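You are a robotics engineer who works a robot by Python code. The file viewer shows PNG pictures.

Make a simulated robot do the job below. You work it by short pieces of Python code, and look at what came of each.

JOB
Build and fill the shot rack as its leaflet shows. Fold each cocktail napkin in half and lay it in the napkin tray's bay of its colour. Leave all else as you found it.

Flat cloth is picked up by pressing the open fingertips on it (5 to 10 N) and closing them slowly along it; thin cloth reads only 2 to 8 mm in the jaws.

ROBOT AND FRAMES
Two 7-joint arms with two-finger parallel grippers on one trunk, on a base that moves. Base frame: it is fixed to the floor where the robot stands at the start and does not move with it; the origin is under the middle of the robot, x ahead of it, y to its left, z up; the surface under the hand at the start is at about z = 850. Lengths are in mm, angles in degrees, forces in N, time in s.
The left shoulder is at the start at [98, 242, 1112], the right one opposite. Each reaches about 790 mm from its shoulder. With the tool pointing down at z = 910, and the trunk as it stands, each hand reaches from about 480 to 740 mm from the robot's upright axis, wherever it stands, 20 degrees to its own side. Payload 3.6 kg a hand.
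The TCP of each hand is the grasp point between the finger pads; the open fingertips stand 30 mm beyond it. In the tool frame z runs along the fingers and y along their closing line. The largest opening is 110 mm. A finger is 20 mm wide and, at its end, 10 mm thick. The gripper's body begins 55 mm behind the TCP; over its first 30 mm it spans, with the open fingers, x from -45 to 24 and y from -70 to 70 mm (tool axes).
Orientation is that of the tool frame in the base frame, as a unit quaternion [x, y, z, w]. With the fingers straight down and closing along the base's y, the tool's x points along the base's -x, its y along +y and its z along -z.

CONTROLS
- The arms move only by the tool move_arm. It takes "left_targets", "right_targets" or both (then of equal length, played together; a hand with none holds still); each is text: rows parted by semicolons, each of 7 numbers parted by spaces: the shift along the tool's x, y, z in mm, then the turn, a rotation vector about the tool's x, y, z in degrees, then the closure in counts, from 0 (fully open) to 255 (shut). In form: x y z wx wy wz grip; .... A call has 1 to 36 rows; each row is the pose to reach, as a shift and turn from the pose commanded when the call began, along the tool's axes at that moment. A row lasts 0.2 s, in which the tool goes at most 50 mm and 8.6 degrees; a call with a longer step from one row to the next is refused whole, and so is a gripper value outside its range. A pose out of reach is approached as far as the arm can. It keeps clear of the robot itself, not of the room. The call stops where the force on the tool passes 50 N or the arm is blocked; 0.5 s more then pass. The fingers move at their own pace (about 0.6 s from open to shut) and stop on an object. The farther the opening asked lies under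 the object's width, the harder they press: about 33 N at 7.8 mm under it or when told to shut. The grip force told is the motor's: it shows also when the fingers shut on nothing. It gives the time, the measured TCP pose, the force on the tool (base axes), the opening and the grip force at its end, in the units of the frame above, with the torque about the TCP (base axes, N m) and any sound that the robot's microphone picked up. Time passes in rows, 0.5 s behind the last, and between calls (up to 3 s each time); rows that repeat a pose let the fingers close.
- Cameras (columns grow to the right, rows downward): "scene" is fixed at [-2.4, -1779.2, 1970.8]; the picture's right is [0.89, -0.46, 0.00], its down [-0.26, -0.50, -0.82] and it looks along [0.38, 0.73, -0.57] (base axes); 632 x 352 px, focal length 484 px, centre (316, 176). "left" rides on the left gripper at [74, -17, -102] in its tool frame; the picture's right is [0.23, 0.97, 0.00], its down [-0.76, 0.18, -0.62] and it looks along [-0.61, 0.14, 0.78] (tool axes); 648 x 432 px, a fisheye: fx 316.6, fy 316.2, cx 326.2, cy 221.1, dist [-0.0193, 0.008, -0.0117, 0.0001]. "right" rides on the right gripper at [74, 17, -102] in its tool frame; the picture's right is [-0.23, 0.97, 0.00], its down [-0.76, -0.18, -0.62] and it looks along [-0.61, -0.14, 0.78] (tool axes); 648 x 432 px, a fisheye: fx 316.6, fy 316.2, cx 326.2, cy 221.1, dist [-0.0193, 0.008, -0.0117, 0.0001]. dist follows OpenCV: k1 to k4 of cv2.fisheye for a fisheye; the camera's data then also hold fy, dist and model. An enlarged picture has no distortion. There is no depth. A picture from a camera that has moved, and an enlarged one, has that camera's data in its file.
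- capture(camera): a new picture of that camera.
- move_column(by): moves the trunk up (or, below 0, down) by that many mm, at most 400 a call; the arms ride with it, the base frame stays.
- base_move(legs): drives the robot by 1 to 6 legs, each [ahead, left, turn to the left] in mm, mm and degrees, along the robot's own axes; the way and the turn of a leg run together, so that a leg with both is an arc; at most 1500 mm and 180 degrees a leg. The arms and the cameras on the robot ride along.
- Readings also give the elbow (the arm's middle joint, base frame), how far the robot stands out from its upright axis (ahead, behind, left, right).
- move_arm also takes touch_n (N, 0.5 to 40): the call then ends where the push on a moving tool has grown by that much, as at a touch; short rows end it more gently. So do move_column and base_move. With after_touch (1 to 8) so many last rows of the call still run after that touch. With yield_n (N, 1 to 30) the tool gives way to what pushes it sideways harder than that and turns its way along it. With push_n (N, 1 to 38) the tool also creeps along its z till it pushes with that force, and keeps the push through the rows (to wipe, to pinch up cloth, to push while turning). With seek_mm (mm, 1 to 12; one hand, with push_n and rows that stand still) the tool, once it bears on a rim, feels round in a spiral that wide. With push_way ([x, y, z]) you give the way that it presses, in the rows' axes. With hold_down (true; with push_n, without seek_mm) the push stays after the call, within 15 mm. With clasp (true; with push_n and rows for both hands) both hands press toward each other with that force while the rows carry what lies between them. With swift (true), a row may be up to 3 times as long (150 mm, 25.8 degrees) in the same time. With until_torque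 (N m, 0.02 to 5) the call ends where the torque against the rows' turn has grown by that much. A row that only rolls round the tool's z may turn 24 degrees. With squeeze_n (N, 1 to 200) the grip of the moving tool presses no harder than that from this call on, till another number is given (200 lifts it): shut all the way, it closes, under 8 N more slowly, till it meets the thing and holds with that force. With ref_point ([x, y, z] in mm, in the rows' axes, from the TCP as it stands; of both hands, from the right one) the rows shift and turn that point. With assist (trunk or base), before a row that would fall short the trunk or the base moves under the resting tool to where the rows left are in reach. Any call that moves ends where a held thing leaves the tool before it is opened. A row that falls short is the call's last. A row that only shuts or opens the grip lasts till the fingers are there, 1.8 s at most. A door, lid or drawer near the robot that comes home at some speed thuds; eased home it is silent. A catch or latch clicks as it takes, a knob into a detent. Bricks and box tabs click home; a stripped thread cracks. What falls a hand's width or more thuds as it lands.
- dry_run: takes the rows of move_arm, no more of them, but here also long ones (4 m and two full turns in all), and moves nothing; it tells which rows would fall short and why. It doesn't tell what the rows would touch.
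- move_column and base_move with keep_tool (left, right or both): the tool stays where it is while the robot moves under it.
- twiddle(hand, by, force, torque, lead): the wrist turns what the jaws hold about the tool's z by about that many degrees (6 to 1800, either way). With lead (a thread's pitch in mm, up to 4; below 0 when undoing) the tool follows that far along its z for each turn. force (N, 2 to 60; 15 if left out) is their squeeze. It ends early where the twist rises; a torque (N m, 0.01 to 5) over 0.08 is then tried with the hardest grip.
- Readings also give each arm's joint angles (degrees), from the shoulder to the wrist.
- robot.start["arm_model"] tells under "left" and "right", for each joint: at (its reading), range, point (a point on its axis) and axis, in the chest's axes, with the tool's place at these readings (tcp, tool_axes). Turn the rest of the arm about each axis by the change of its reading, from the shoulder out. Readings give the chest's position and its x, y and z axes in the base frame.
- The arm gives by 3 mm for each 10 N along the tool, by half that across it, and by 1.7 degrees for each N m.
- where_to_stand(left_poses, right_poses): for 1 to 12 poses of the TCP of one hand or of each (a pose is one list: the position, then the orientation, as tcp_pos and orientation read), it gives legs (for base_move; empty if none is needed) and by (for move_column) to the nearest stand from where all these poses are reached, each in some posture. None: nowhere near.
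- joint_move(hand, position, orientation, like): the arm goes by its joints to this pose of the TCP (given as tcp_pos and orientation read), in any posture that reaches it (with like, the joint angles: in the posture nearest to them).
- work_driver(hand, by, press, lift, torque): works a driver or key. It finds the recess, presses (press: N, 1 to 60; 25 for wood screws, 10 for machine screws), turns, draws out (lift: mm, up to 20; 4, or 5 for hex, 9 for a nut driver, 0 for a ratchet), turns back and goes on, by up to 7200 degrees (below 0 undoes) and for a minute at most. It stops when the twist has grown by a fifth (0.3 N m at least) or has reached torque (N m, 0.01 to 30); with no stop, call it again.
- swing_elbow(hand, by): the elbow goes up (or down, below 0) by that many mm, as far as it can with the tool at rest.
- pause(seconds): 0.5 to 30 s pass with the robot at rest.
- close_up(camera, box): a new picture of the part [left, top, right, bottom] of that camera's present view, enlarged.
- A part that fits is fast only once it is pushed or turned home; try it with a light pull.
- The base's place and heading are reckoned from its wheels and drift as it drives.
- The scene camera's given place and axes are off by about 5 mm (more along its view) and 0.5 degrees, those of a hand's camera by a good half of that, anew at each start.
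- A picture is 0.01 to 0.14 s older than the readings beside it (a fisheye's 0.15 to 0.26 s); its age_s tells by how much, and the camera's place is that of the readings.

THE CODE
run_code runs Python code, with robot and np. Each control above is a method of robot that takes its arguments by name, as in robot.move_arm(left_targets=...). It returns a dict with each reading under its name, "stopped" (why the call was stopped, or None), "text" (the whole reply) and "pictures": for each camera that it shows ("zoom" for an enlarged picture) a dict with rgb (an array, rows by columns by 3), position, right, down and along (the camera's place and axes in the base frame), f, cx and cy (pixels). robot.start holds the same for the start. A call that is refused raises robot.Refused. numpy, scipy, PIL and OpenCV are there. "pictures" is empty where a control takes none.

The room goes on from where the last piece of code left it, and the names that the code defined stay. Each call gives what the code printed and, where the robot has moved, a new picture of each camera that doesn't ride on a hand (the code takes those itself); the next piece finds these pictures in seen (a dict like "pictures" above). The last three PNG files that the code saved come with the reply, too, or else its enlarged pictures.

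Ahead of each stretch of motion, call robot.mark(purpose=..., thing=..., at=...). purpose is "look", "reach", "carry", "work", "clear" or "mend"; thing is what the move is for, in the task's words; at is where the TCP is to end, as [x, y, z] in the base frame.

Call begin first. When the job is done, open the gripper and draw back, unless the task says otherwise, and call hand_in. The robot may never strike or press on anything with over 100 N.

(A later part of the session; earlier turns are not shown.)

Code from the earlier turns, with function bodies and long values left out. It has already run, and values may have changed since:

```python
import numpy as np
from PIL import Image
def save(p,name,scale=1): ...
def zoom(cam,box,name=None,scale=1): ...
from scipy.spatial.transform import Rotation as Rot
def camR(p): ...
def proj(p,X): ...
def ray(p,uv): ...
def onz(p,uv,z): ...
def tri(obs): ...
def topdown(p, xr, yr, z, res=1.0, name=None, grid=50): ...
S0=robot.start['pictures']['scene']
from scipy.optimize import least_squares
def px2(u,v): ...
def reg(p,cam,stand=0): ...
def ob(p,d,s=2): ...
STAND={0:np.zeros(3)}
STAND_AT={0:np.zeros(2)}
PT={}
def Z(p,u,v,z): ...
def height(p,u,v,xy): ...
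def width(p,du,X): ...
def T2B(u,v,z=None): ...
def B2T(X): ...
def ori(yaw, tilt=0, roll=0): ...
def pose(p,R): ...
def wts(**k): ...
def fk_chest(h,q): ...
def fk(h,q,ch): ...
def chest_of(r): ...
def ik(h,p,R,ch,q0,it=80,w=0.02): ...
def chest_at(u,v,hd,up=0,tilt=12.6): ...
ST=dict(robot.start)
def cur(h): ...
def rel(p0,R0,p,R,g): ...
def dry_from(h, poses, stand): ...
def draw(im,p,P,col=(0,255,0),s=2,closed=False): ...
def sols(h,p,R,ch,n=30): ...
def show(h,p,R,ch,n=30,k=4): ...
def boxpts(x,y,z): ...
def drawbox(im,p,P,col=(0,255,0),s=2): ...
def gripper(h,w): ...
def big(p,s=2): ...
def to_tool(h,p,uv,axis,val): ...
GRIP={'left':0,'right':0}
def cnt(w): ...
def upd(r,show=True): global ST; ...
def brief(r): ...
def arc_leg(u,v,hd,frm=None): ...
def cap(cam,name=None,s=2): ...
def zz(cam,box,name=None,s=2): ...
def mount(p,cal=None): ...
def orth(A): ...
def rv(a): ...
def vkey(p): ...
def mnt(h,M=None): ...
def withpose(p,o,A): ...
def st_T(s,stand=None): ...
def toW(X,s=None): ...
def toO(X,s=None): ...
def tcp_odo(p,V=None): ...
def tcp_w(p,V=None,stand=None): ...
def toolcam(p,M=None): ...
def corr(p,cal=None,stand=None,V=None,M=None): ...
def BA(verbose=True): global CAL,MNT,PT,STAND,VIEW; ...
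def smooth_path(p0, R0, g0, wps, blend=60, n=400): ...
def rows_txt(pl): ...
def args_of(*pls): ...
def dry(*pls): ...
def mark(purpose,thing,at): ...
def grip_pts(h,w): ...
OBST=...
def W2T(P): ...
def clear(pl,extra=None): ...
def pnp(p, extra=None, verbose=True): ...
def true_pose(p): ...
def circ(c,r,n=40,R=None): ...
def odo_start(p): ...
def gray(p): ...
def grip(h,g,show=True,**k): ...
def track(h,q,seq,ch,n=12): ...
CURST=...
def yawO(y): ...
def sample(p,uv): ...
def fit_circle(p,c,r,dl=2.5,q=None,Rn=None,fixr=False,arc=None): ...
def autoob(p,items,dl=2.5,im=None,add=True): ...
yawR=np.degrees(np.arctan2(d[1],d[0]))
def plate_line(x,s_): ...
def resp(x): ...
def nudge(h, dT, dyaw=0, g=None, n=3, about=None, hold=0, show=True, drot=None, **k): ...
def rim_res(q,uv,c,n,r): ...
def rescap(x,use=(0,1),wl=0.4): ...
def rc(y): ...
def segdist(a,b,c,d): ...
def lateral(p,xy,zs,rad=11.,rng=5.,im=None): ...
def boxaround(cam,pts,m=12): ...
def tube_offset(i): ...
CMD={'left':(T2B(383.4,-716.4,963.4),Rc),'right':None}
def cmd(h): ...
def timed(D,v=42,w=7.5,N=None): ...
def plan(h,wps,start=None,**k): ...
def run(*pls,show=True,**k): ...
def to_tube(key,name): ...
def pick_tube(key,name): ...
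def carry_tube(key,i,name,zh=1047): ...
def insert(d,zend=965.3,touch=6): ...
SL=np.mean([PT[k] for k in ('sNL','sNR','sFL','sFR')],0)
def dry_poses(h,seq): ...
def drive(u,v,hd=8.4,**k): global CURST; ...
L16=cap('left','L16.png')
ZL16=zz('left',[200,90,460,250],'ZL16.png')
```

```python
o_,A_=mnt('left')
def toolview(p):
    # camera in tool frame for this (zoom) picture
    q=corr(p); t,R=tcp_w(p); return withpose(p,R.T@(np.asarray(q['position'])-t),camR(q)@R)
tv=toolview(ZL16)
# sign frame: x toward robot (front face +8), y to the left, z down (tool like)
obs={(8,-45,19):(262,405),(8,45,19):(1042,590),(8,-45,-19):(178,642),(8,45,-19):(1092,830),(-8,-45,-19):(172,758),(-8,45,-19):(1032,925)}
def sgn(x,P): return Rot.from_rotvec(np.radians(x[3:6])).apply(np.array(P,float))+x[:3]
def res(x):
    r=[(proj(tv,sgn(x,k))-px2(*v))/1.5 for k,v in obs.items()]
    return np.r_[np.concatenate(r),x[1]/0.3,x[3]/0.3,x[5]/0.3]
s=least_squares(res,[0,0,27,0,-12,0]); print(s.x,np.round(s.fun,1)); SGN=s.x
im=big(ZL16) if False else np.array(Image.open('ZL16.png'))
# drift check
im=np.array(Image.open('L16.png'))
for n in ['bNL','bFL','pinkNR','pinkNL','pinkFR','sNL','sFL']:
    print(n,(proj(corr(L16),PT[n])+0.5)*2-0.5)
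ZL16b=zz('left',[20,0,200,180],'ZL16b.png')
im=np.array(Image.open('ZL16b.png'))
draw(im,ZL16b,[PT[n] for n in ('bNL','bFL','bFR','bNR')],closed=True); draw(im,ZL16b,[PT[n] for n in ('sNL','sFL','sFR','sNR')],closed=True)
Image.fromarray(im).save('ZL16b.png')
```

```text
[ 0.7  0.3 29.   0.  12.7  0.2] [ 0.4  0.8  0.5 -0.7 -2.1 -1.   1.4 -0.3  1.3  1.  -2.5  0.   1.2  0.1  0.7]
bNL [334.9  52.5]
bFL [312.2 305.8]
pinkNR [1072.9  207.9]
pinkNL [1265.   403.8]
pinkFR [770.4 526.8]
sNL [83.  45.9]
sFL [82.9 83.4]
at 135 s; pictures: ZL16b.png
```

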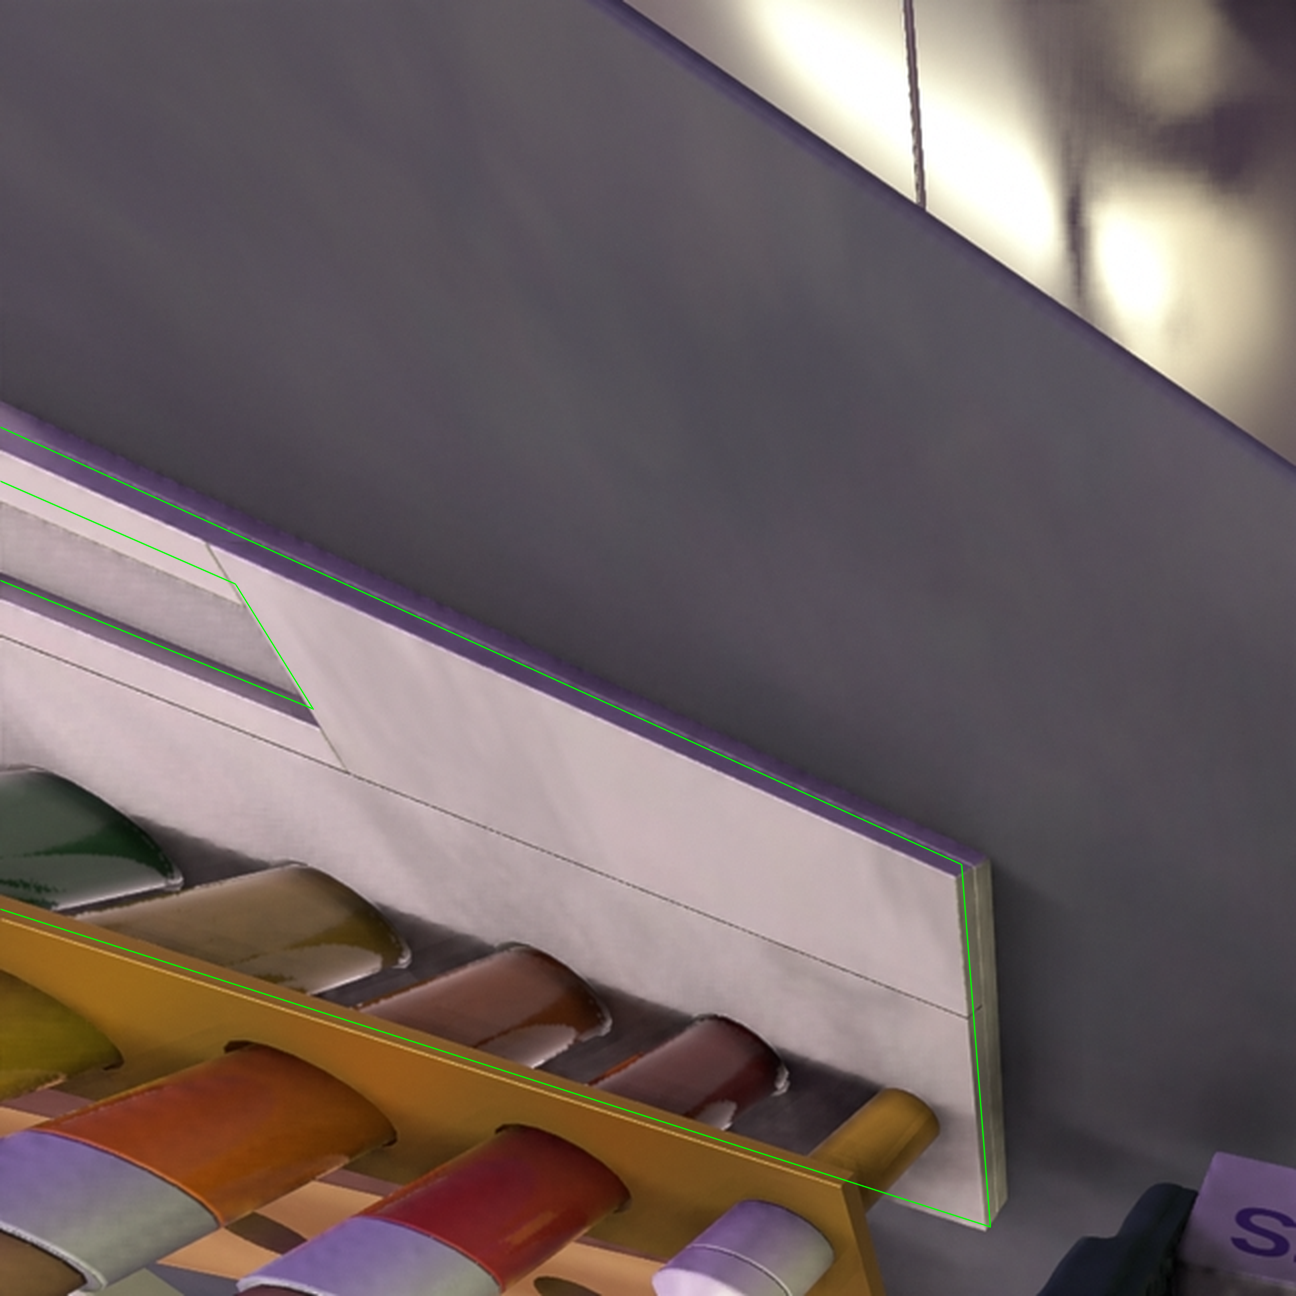

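```python
def reloc(items,prior=(6,6,0.5),verbose=True,apply=True):
    # items: (pic,name or point,(u,v) in 2x px); refits the present stand only
    s0=STAND[CURST].copy()
    def res(x):
        st=dict(STAND); st[CURST]=x; r=[]
        for p,n,uv in items:
            X=PT[n] if isinstance(n,str) else np.asarray(n)
            r.append((proj(corr(p,stand=st),X)-px2(*uv))/(0.5+0.8*p['f']/np.linalg.norm(X-p['position'])))
        return np.r_[np.concatenate(r),(x-s0)/prior]
    s=least_squares(res,s0,loss='soft_l1',f_scale=1.5)
    if verbose: print('stand',s0,'->',s.x,'res',np.round(s.fun[:-3],1))
    if apply: STAND[CURST]=s.x
    return s.x
reloc([(ZL16b,'bNL',(957,877)),(ZL16b,'bFL',(985,1228)),(ZL16b,'sNL',(245,605)),(ZL16b,'sFL',(322,728)),(L16,'pinkNR',(1064,210)),(L16,'pinkNL',(1260,405)),(L16,'pinkFR',(766,526))])
SB=sgn(SGN,(0,0,19)); print('sign bottom in tool',SB)
Rb=ori(yawO(yawR-90),12.4)
def sign_pose(zb,du=0,dv=0): return toO(np.r_[SL[:2],zb]+T2B(du,dv,0))-Rb.apply(SB)
H=sign_pose(875); print(B2T(H))
p0,R0=cmd('left')
pl=plan('left',[(T2B(312,-760,955),ori(yawO(yawR-90)+1.5,12.4)),(H+[0,0,18],Rb),(H,Rb)],blend=40)
dry(pl); clear(pl,extra=np.array([sgn(SGN,(a,b,19)) for a in(-8,8) for b in(-45,45)]))
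```

```text
stand [-0.5 -3.6 -0. ] -> [-4.2 -2.7 -0.1] res [ 0.2  0.3  1.   1.6 -0.5  0.5 -1.  -0.3  1.   0.7  0.9  0.4  0.2  1.3]
sign bottom in tool [ 4.9  0.3 47.5]
[ 323.4 -826.1  922.4]
dry (10 rows): every row is in reach
room {'table': 26, 'box': 377, 'leaflet': 394, 'tubes': 22, 'postL': 39, 'postR': 96, 'white': 218, 'capL': 37, 'capR': 93, 'plate': 23, 'block': 115}
at 135 s; pictures: scene
```

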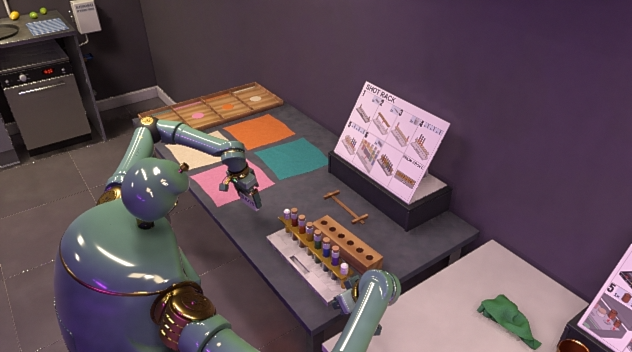

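```python
mark('carry','sign to its slot in the rack base',sign_pose(857.3))
pl=plan('left',[(T2B(312,-760,955),ori(yawO(yawR-90)+1.5,12.4)),(H+[0,0,18],Rb),(H,Rb)],blend=40,v=36)
r=run(pl)
ZL17=zz('left',[190,50,470,230],'ZL17.png')
b=proj(corr(S0),np.r_[SL[:2],875]); ZS20=zz('scene',[b[0]-40,b[1]-35,b[0]+40,b[1]+25],'ZS20.png')
```

```text
t 137.4 stopped None
 left T[ 323.  -828.8  923.1] yaw 0.0 tilt 12.2 roll 0.1 F[-0.2 -0.8 -0.7] w 89.4 gf 20.1 q [ 116    4 -108   89 -113   86 -120]
 right T[  285.8 -1112.8   999.8] yaw 88.1 tilt 37.9 roll -0.3 F[0.5 0.  0. ] w 41.7 gf 0.0 q [  74   71  -48  101  150 -104  -26]
 left joints allow a turn about the tool's z of: [50.0, -320.0]
at 137 s; pictures: scene, ZL17.png, ZS20.png
```

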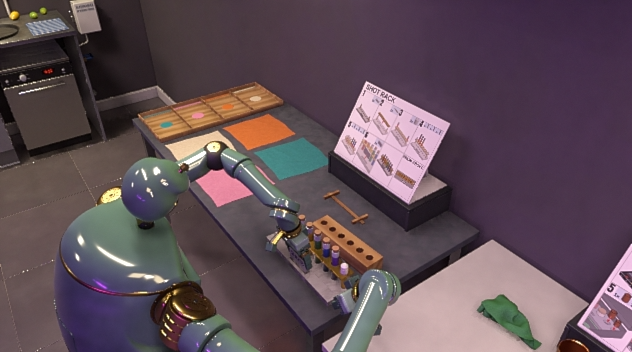

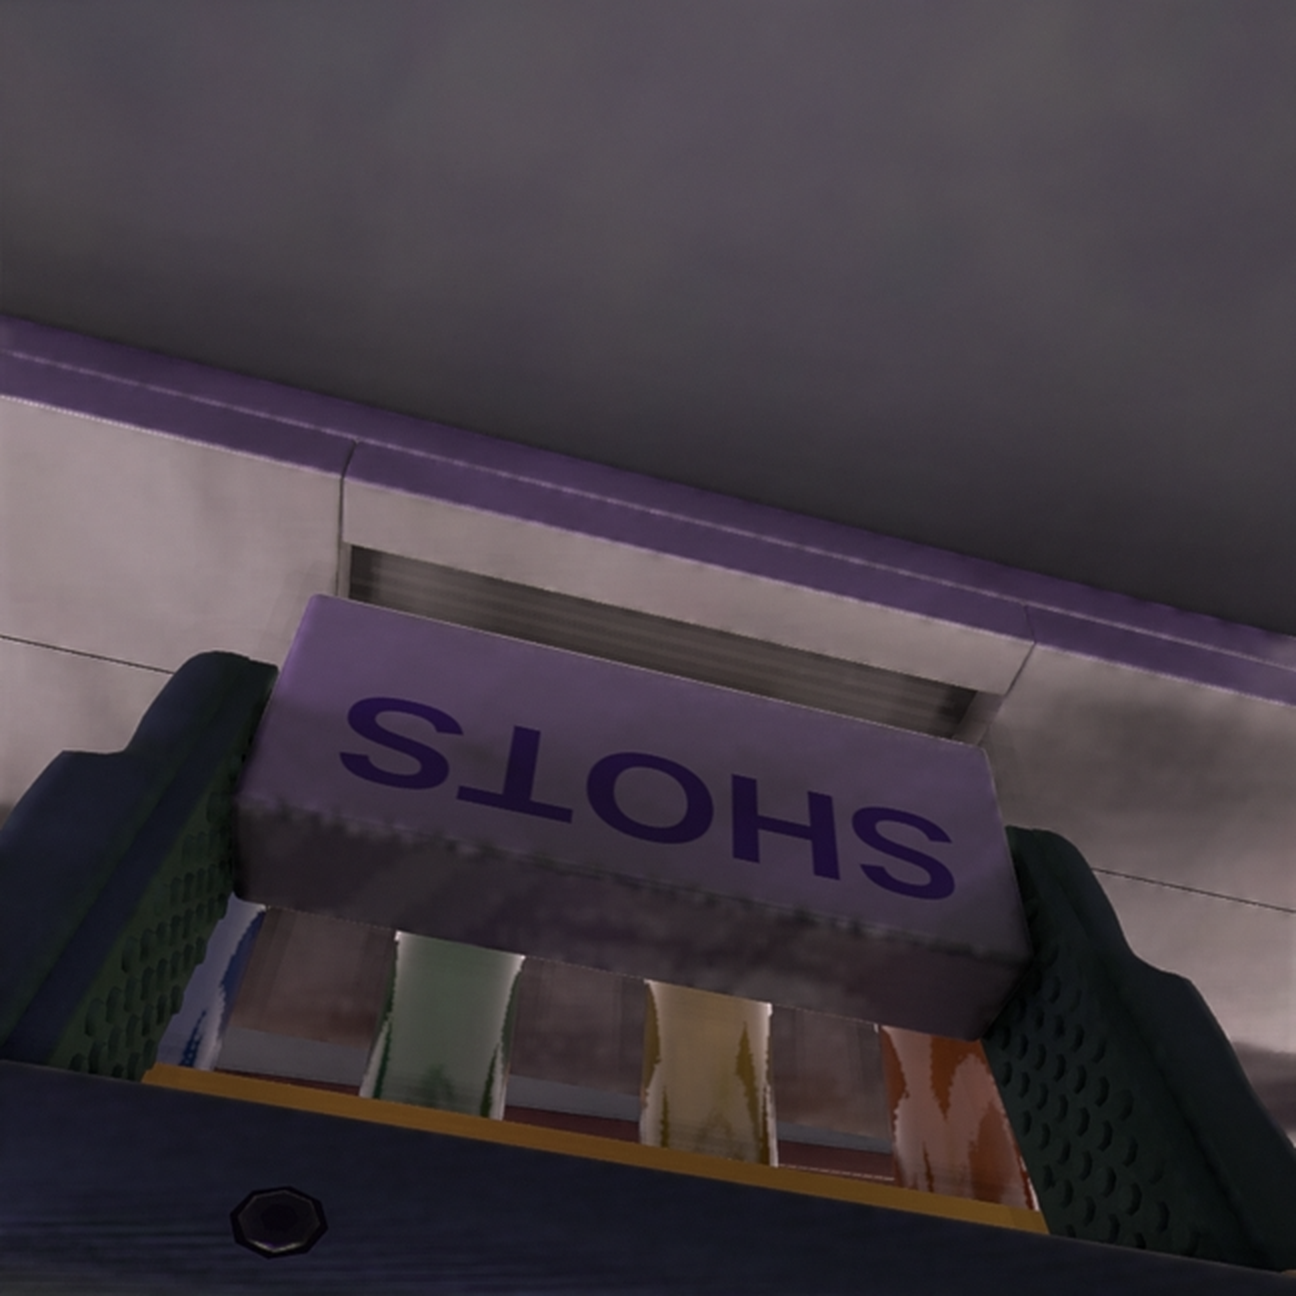

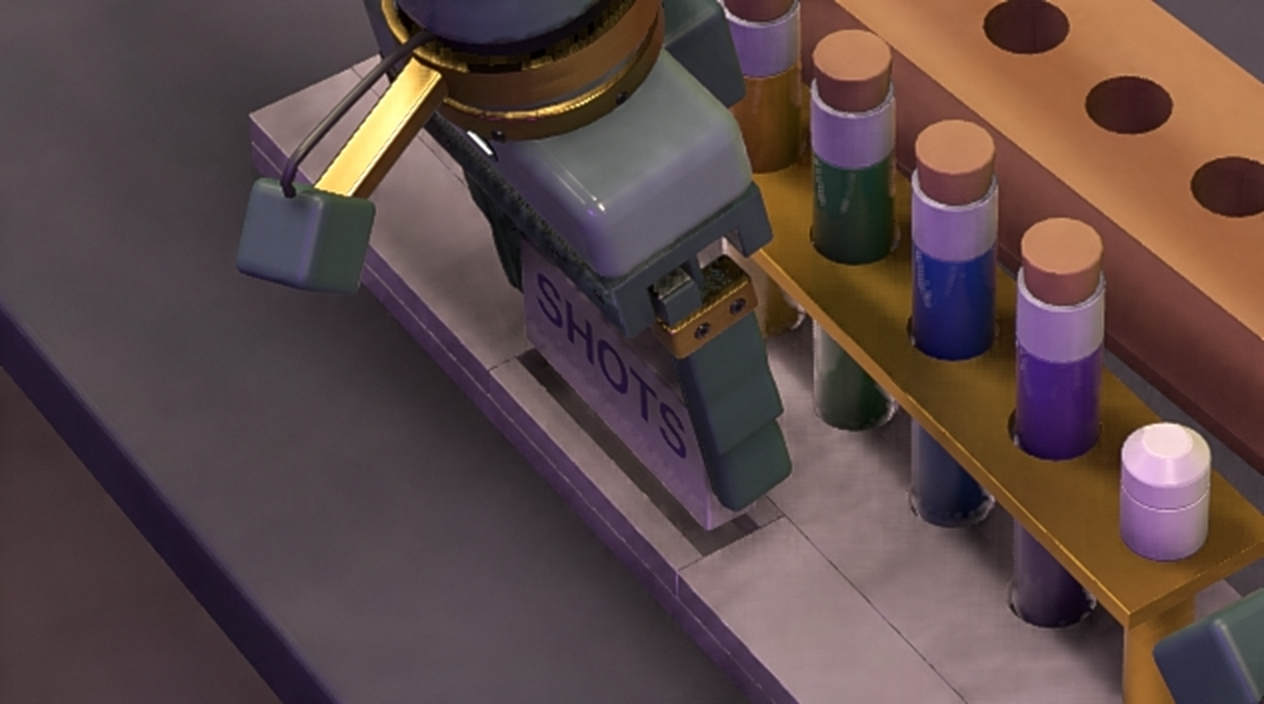

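```python
def T3(*obs):
    X,e=tri([(corr(p),px2(*uv)) for p,uv in obs]); return X,e
for nm,a,b in (('sign R',(311,594),(708,530)),('sign L',(986,748),(527,342)),('slot R',(342,541),(702,558)),('slot L',(1005,697),(516,356))):
    X,e=T3((ZL17,a),(ZS20,b)); print(nm,W2T(X),e)
print('slot on z',W2T(Z(ZL17,342,541,866.8)),W2T(Z(ZL17,1005,697,866.8)))
t,R=true_pose(ZL17)
print('sign by model',[W2T(t+R.apply(sgn(SGN,(8,y,19)))) for y in(-45,45)])
# relative, in the hand camera alone
tv=toolview(ZL17)
for uv in ((311,594),(986,748)):
    print(proj(tv,sgn(SGN,(8,-45 if uv[0]<500 else 45,19)))*2+0.5,uv)
```

```text
sign R [ 315.3 -876.   877.2] [0.5, 0.5]
sign L [ 317.  -786.1  874.1] [0.0, 0.0]
slot R [ 314.1 -874.5  866.2] [0.6, 0.6]
slot L [ 313.7 -784.1  867.9] [1.0, 1.0]
slot on z [ 313.  -874.4  866.8] [ 313.3 -783.9  866.8]
sign by model [array([ 315.4, -876.2,  875.6]), array([ 315.9, -786.2,  875.8])]
[311.8 592.3] (311, 594)
[990.1 749.3] (986, 748)
at 137 s; pictures: none, as the robot has not moved
```

```python
def glide(h,p,R=None,n=3,g=None,**k):
    p0,R0=cmd(h); R=R0 if R is None else R; g=GRIP[h] if g is None else g; w=(R0.inv()*R).as_rotvec(); rows=[]
    for i in range(1,n+1):
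        t=i/n; t=1-(1-t)**1.6
        rows.append((p0+t*(np.asarray(p)-p0),R0*Rot.from_rotvec(t*w),g))
    return run(dict(h=h,p0=p0,R0=R0,rows=rows),**k)
H2=H+T2B(-1.4,0,-5.5)
r=glide('left',H2,Rb,n=3)
ZL18=zz('left',[190,50,470,230],'ZL18.png')
ZS21=zz('scene',[b[0]-25,b[1]-20,b[0]+25,b[1]+15],'ZS21.png')
print(B2T(H2))
```

```text
t 138.5 stopped None
 left T[ 320.7 -826.1  916.7] yaw -0.0 tilt 12.2 roll 0.3 F[-0.3  0.  -0.4] w 89.4 gf 20.5 q [ 116    5 -108   90 -114   85 -120]
 right T[  285.7 -1112.9   999.7] yaw 88.1 tilt 37.9 roll -0.3 F[ 0.5  0.1 -0.1] w 41.7 gf 0.1 q [  74   71  -48  101  150 -104  -26]
 left joints allow a turn about the tool's z of: [50.0, -320.0]
Traceback (most recent call last):
  File "code90", line 11, in <module>
    ZS21=zz('scene',[b[0]-25,b[1]-20,b[0]+25,b[1]+15],'ZS21.png')
  File "code20", line 2, in zz
    p=reg(zoom(cam,box,name,s),cam,CURST)
          ~~~~^^^^^^^^^^^^^^^^
  File "code2", line 2, in zoom
    r=robot.close_up(camera=cam,box=[int(b) for b in box]); p=r['pictures']['zoom']
Refused: 371 is not a number from 0 to 352
at 138 s; pictures: scene, ZL18.png
```

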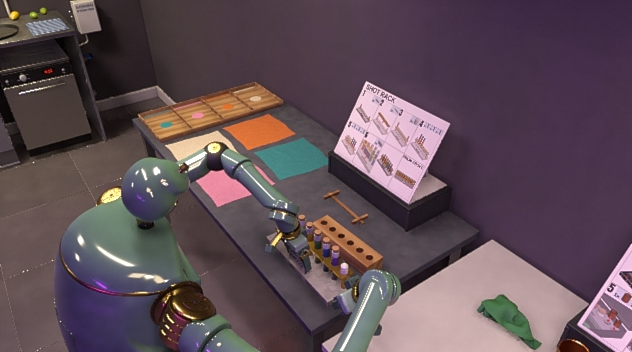

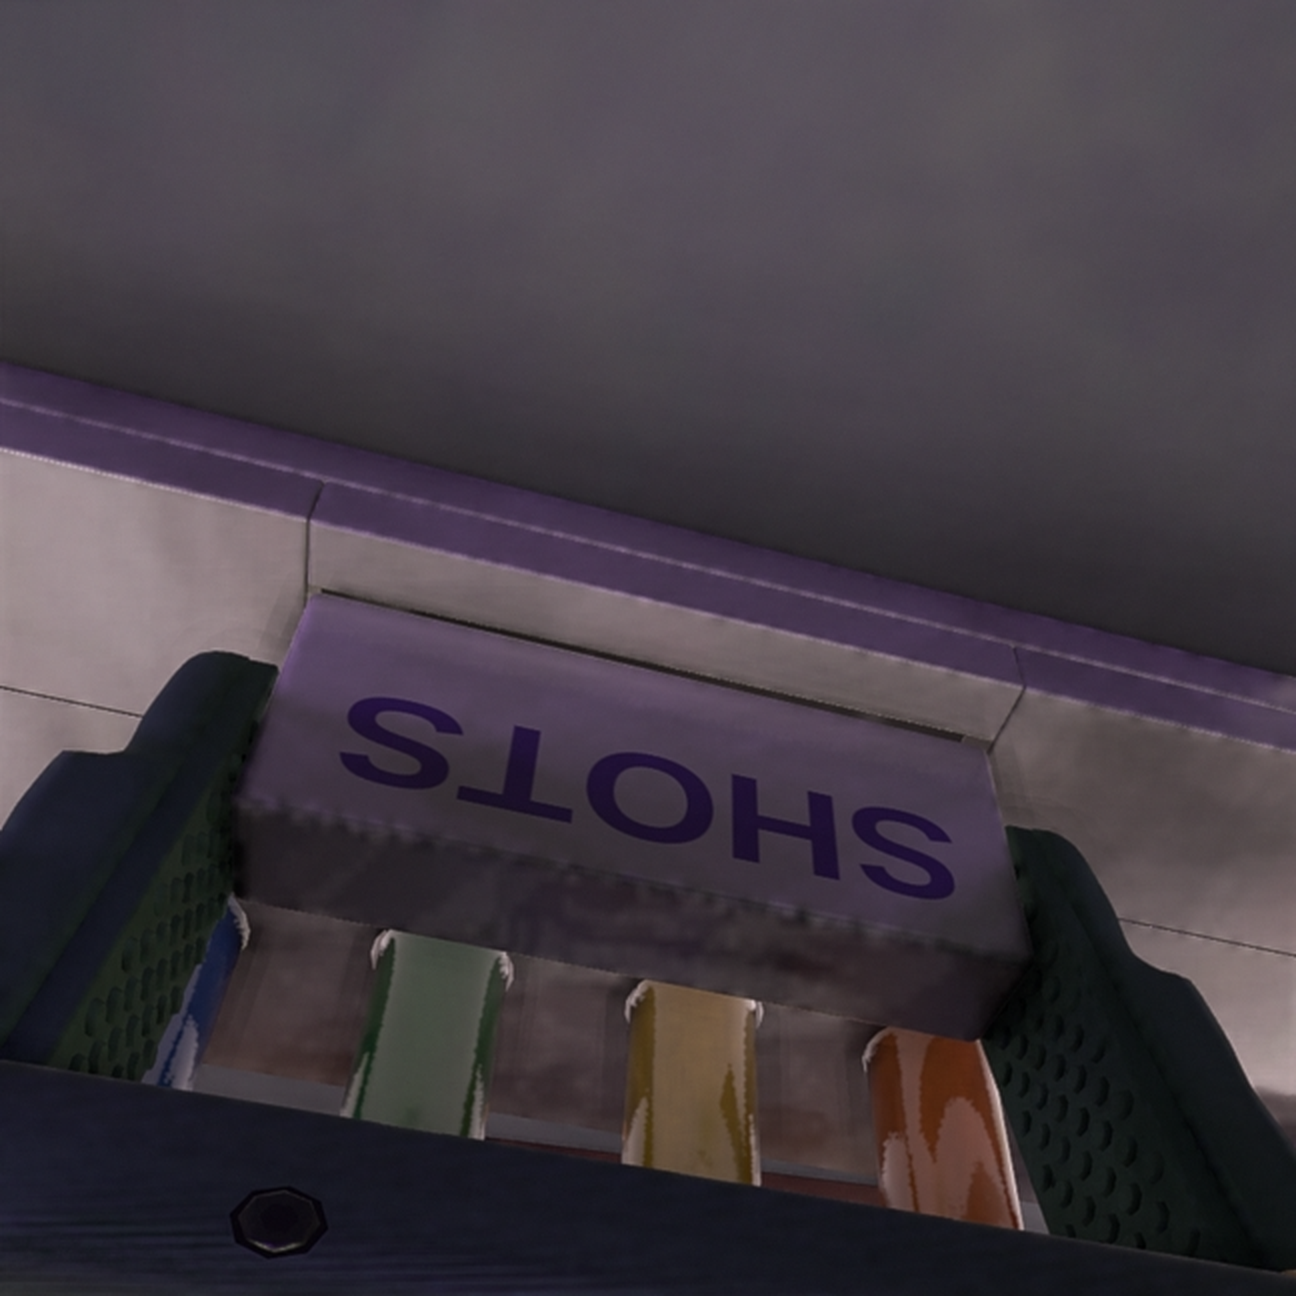

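```python
bs=proj(corr(S0),np.r_[SL[:2],870]); ZS21=zz('scene',[bs[0]-25,bs[1]-18,bs[0]+25,bs[1]+12],'ZS21.png')
print('slot on z',W2T(Z(ZL18,309,588,866.8)),W2T(Z(ZL18,991,745,866.8)))
t,R=true_pose(ZL18)
print('sign by model',[W2T(t+R.apply(sgn(SGN,(8,y,19)))) for y in(-45,45)])
```

```text
slot on z [ 314.2 -874.3  866.8] [ 314.7 -782.4  866.8]
sign by model [array([ 313.1, -873.5,  869.1]), array([ 313.6, -783.5,  869.5])]
at 138 s; pictures: ZS21.png
```

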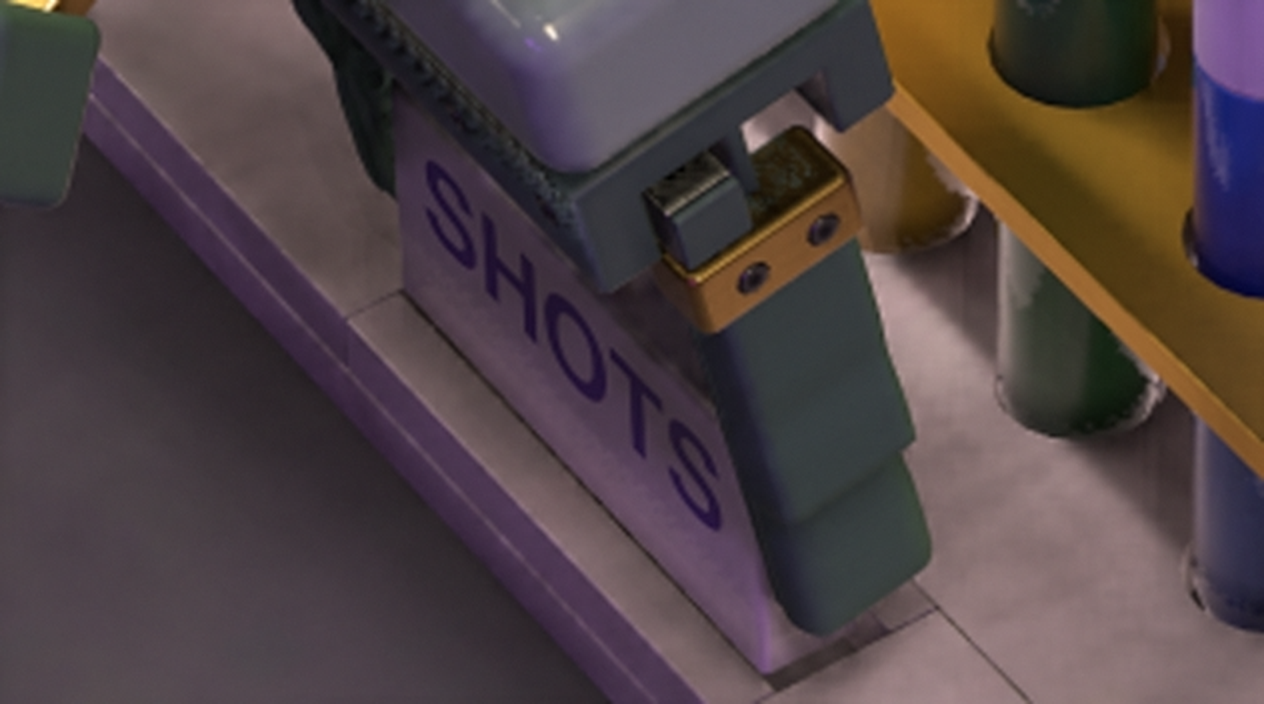

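```python
p0,R0=cmd('left'); g=GRIP['left']
rows=[(p0+T2B(0.9,0,-0.3),Rb,g)]+[(p0+T2B(0.8,0.1,-d),Rb,g) for d in (1.2,3,5.5,8.5,11,13,14.5,16)]
r=run(dict(h='left',p0=p0,R0=R0,rows=rows),touch_n=6)
ZL19=zz('left',[190,50,470,230],'ZL19.png')
ZS22=zz('scene',[bs[0]-25,bs[1]-18,bs[0]+25,bs[1]+12],'ZS22.png')
```

```text
t 140.9 stopped stopped in row 9 (left hand): the force on the tool changed by as much as was asked; the commanded pose now lies on the row's line, as far along as the tool got
 left T[ 322.6 -825.9  904.5] yaw 0.0 tilt 12.2 roll 0.1 F[-0.8  0.6  1.8] w 89.4 gf 20.0 q [ 114    4 -109   89 -114   84 -119]
 right T[  285.5 -1112.7   999.8] yaw 88.1 tilt 37.9 roll -0.3 F[-0.3  0.9  0.4] w 41.7 gf 0.2 q [  74   71  -48  101  150 -104  -26]
 left joints allow a turn about the tool's z of: [50.0, -320.0] | stopped in row 9 (left hand): the force on the tool changed by as much as was asked; the commanded pose now lies on the row's line, as far along as the tool got
at 141 s; pictures: scene, ZL19.png, ZS22.png
```

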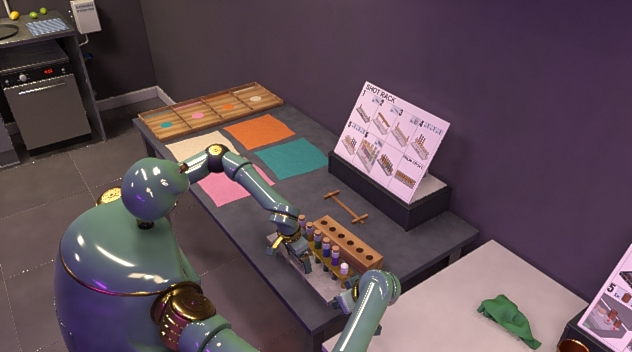

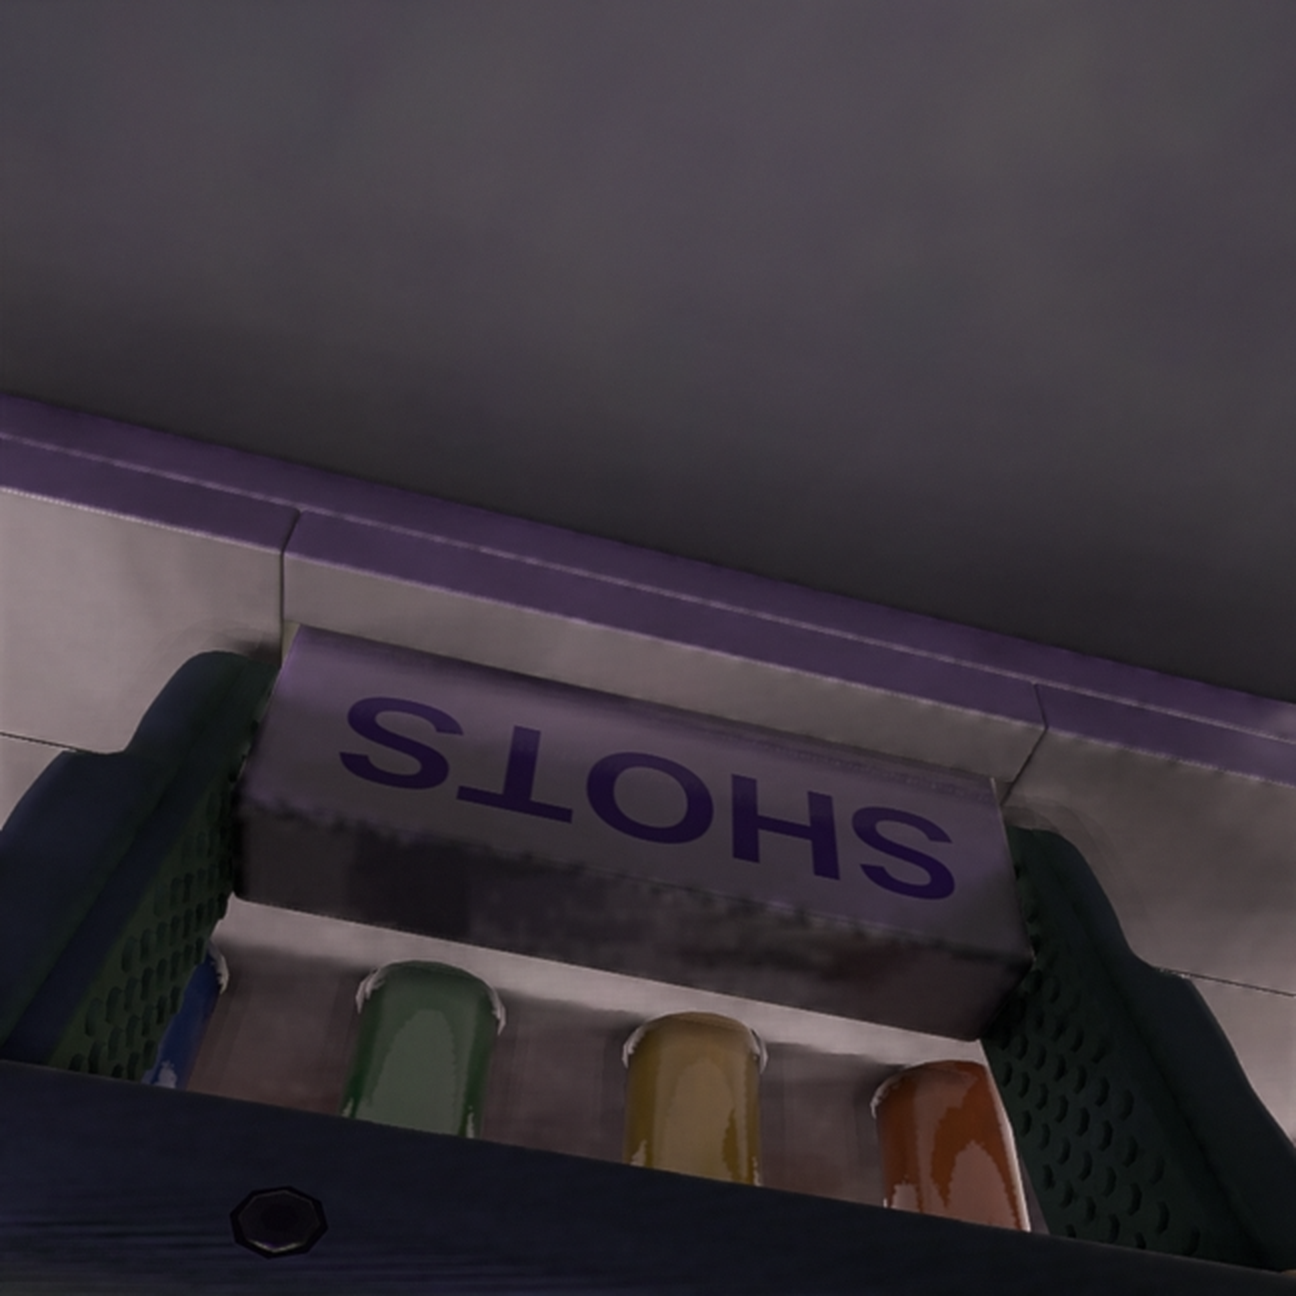

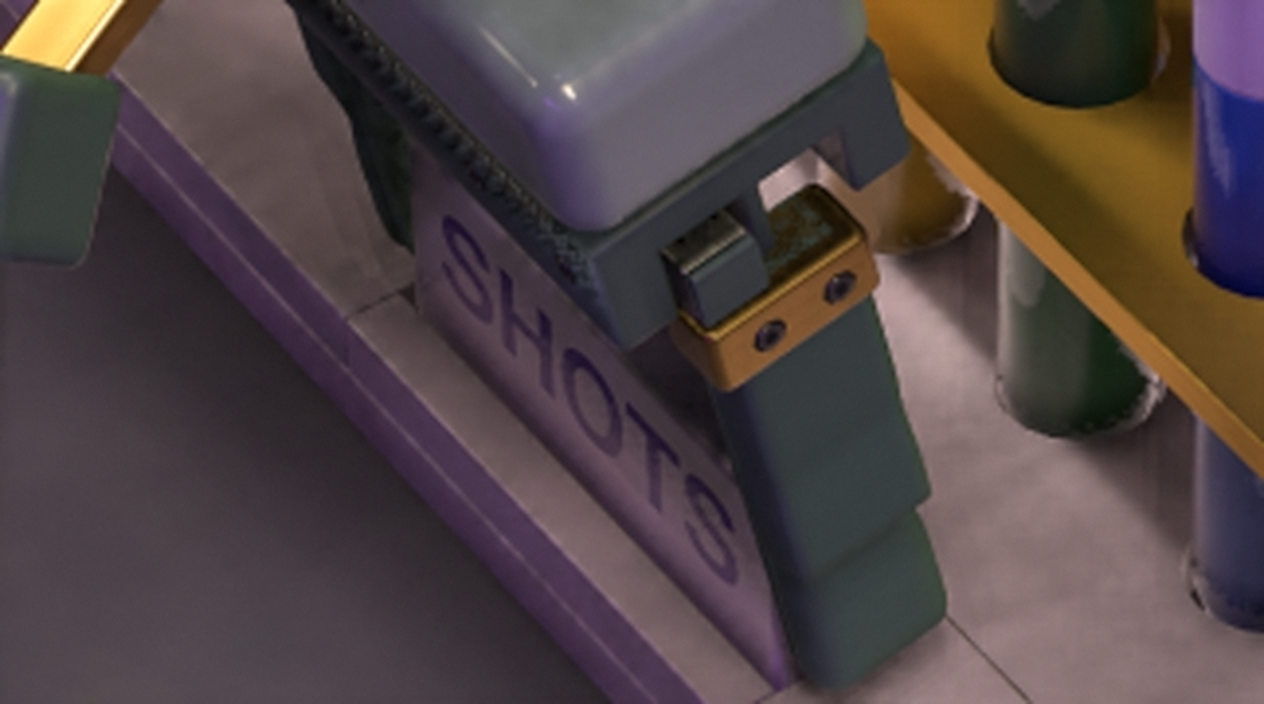

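```python
zz('scene',[330,75,455,205],'lf1.png')
zz('scene',[340,125,405,185],'lf2.png')
ZT1=zz('scene',[120,70,340,215],'ZT1.png')
```

```text
at 141 s; pictures: lf1.png, lf2.png, ZT1.png
```

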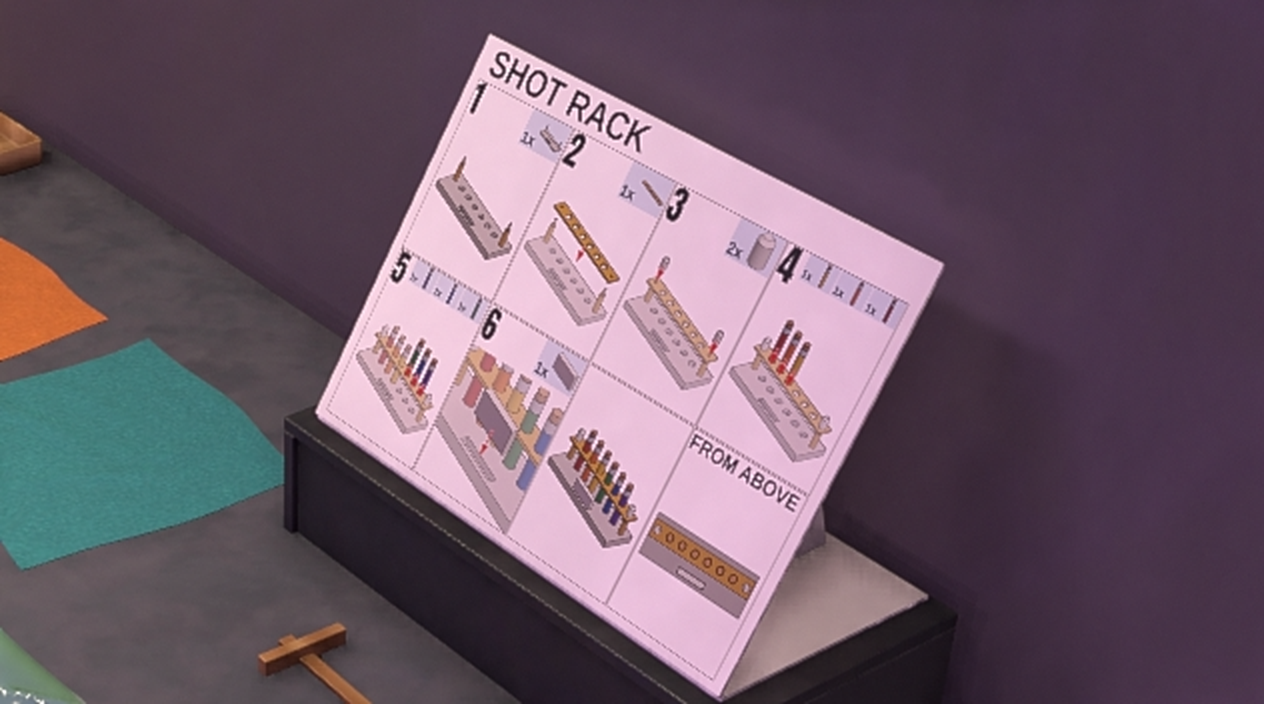

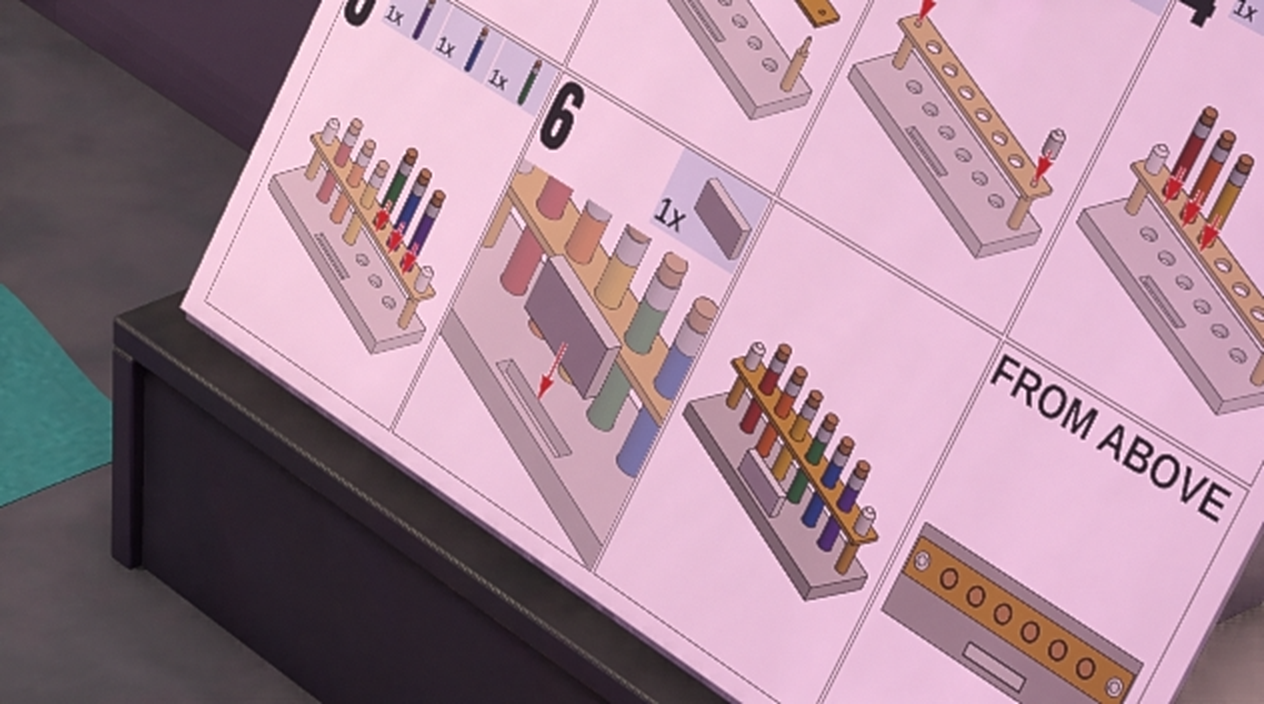

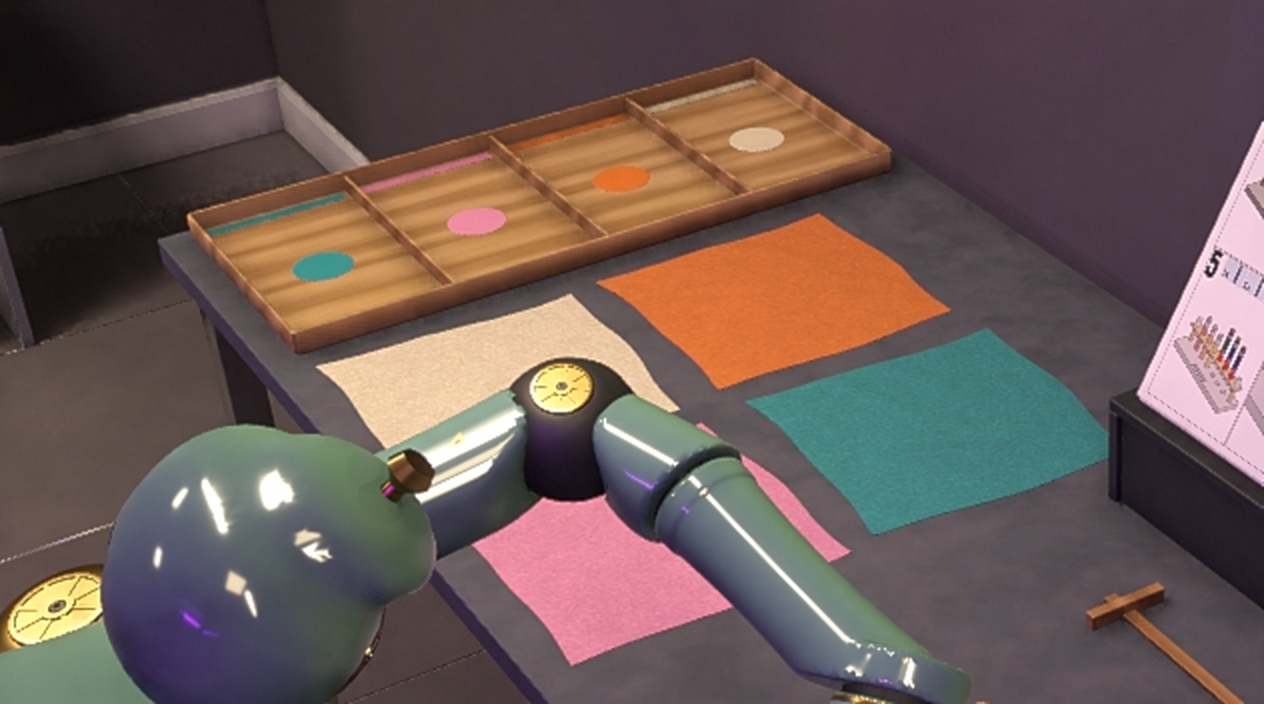

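```python
mark('work','press the sign home in its slot',cur('left')[0])
p0,R0=cur('left'); g=GRIP['left']
rows=[(p0+T2B(0,0,-d),R0,g) for d in (2,4,6,7.5)]+[(p0+T2B(0,0,-5.5),R0,g),(p0+T2B(0,0,-3.5),R0,g)]
r=run(dict(h='left',p0=p0,R0=R0,rows=rows),touch_n=14,after_touch=2)
ZTa=zz('scene',[145,88,235,138],'ZTa.png')
ZTb=zz('scene',[200,72,290,122],'ZTb.png')
```

```text
t 143.0 stopped None
 left T[ 322.1 -825.4  906.8] yaw 0.2 tilt 12.7 roll 0.2 F[ 2.4 -0.3 -1.2] w 89.4 gf 20.1 q [ 115    4 -109   90 -115   84 -118]
 right T[  286.  -1112.8   999.7] yaw 88.1 tilt 37.9 roll -0.3 F[0.2 0.1 0.1] w 41.7 gf 0.0 q [  74   71  -48  101  150 -104  -26]
 left joints allow a turn about the tool's z of: [50.0, -320.0] | a touch in row 5; it went on from row 6
at 143 s; pictures: scene, ZTa.png, ZTb.png
```

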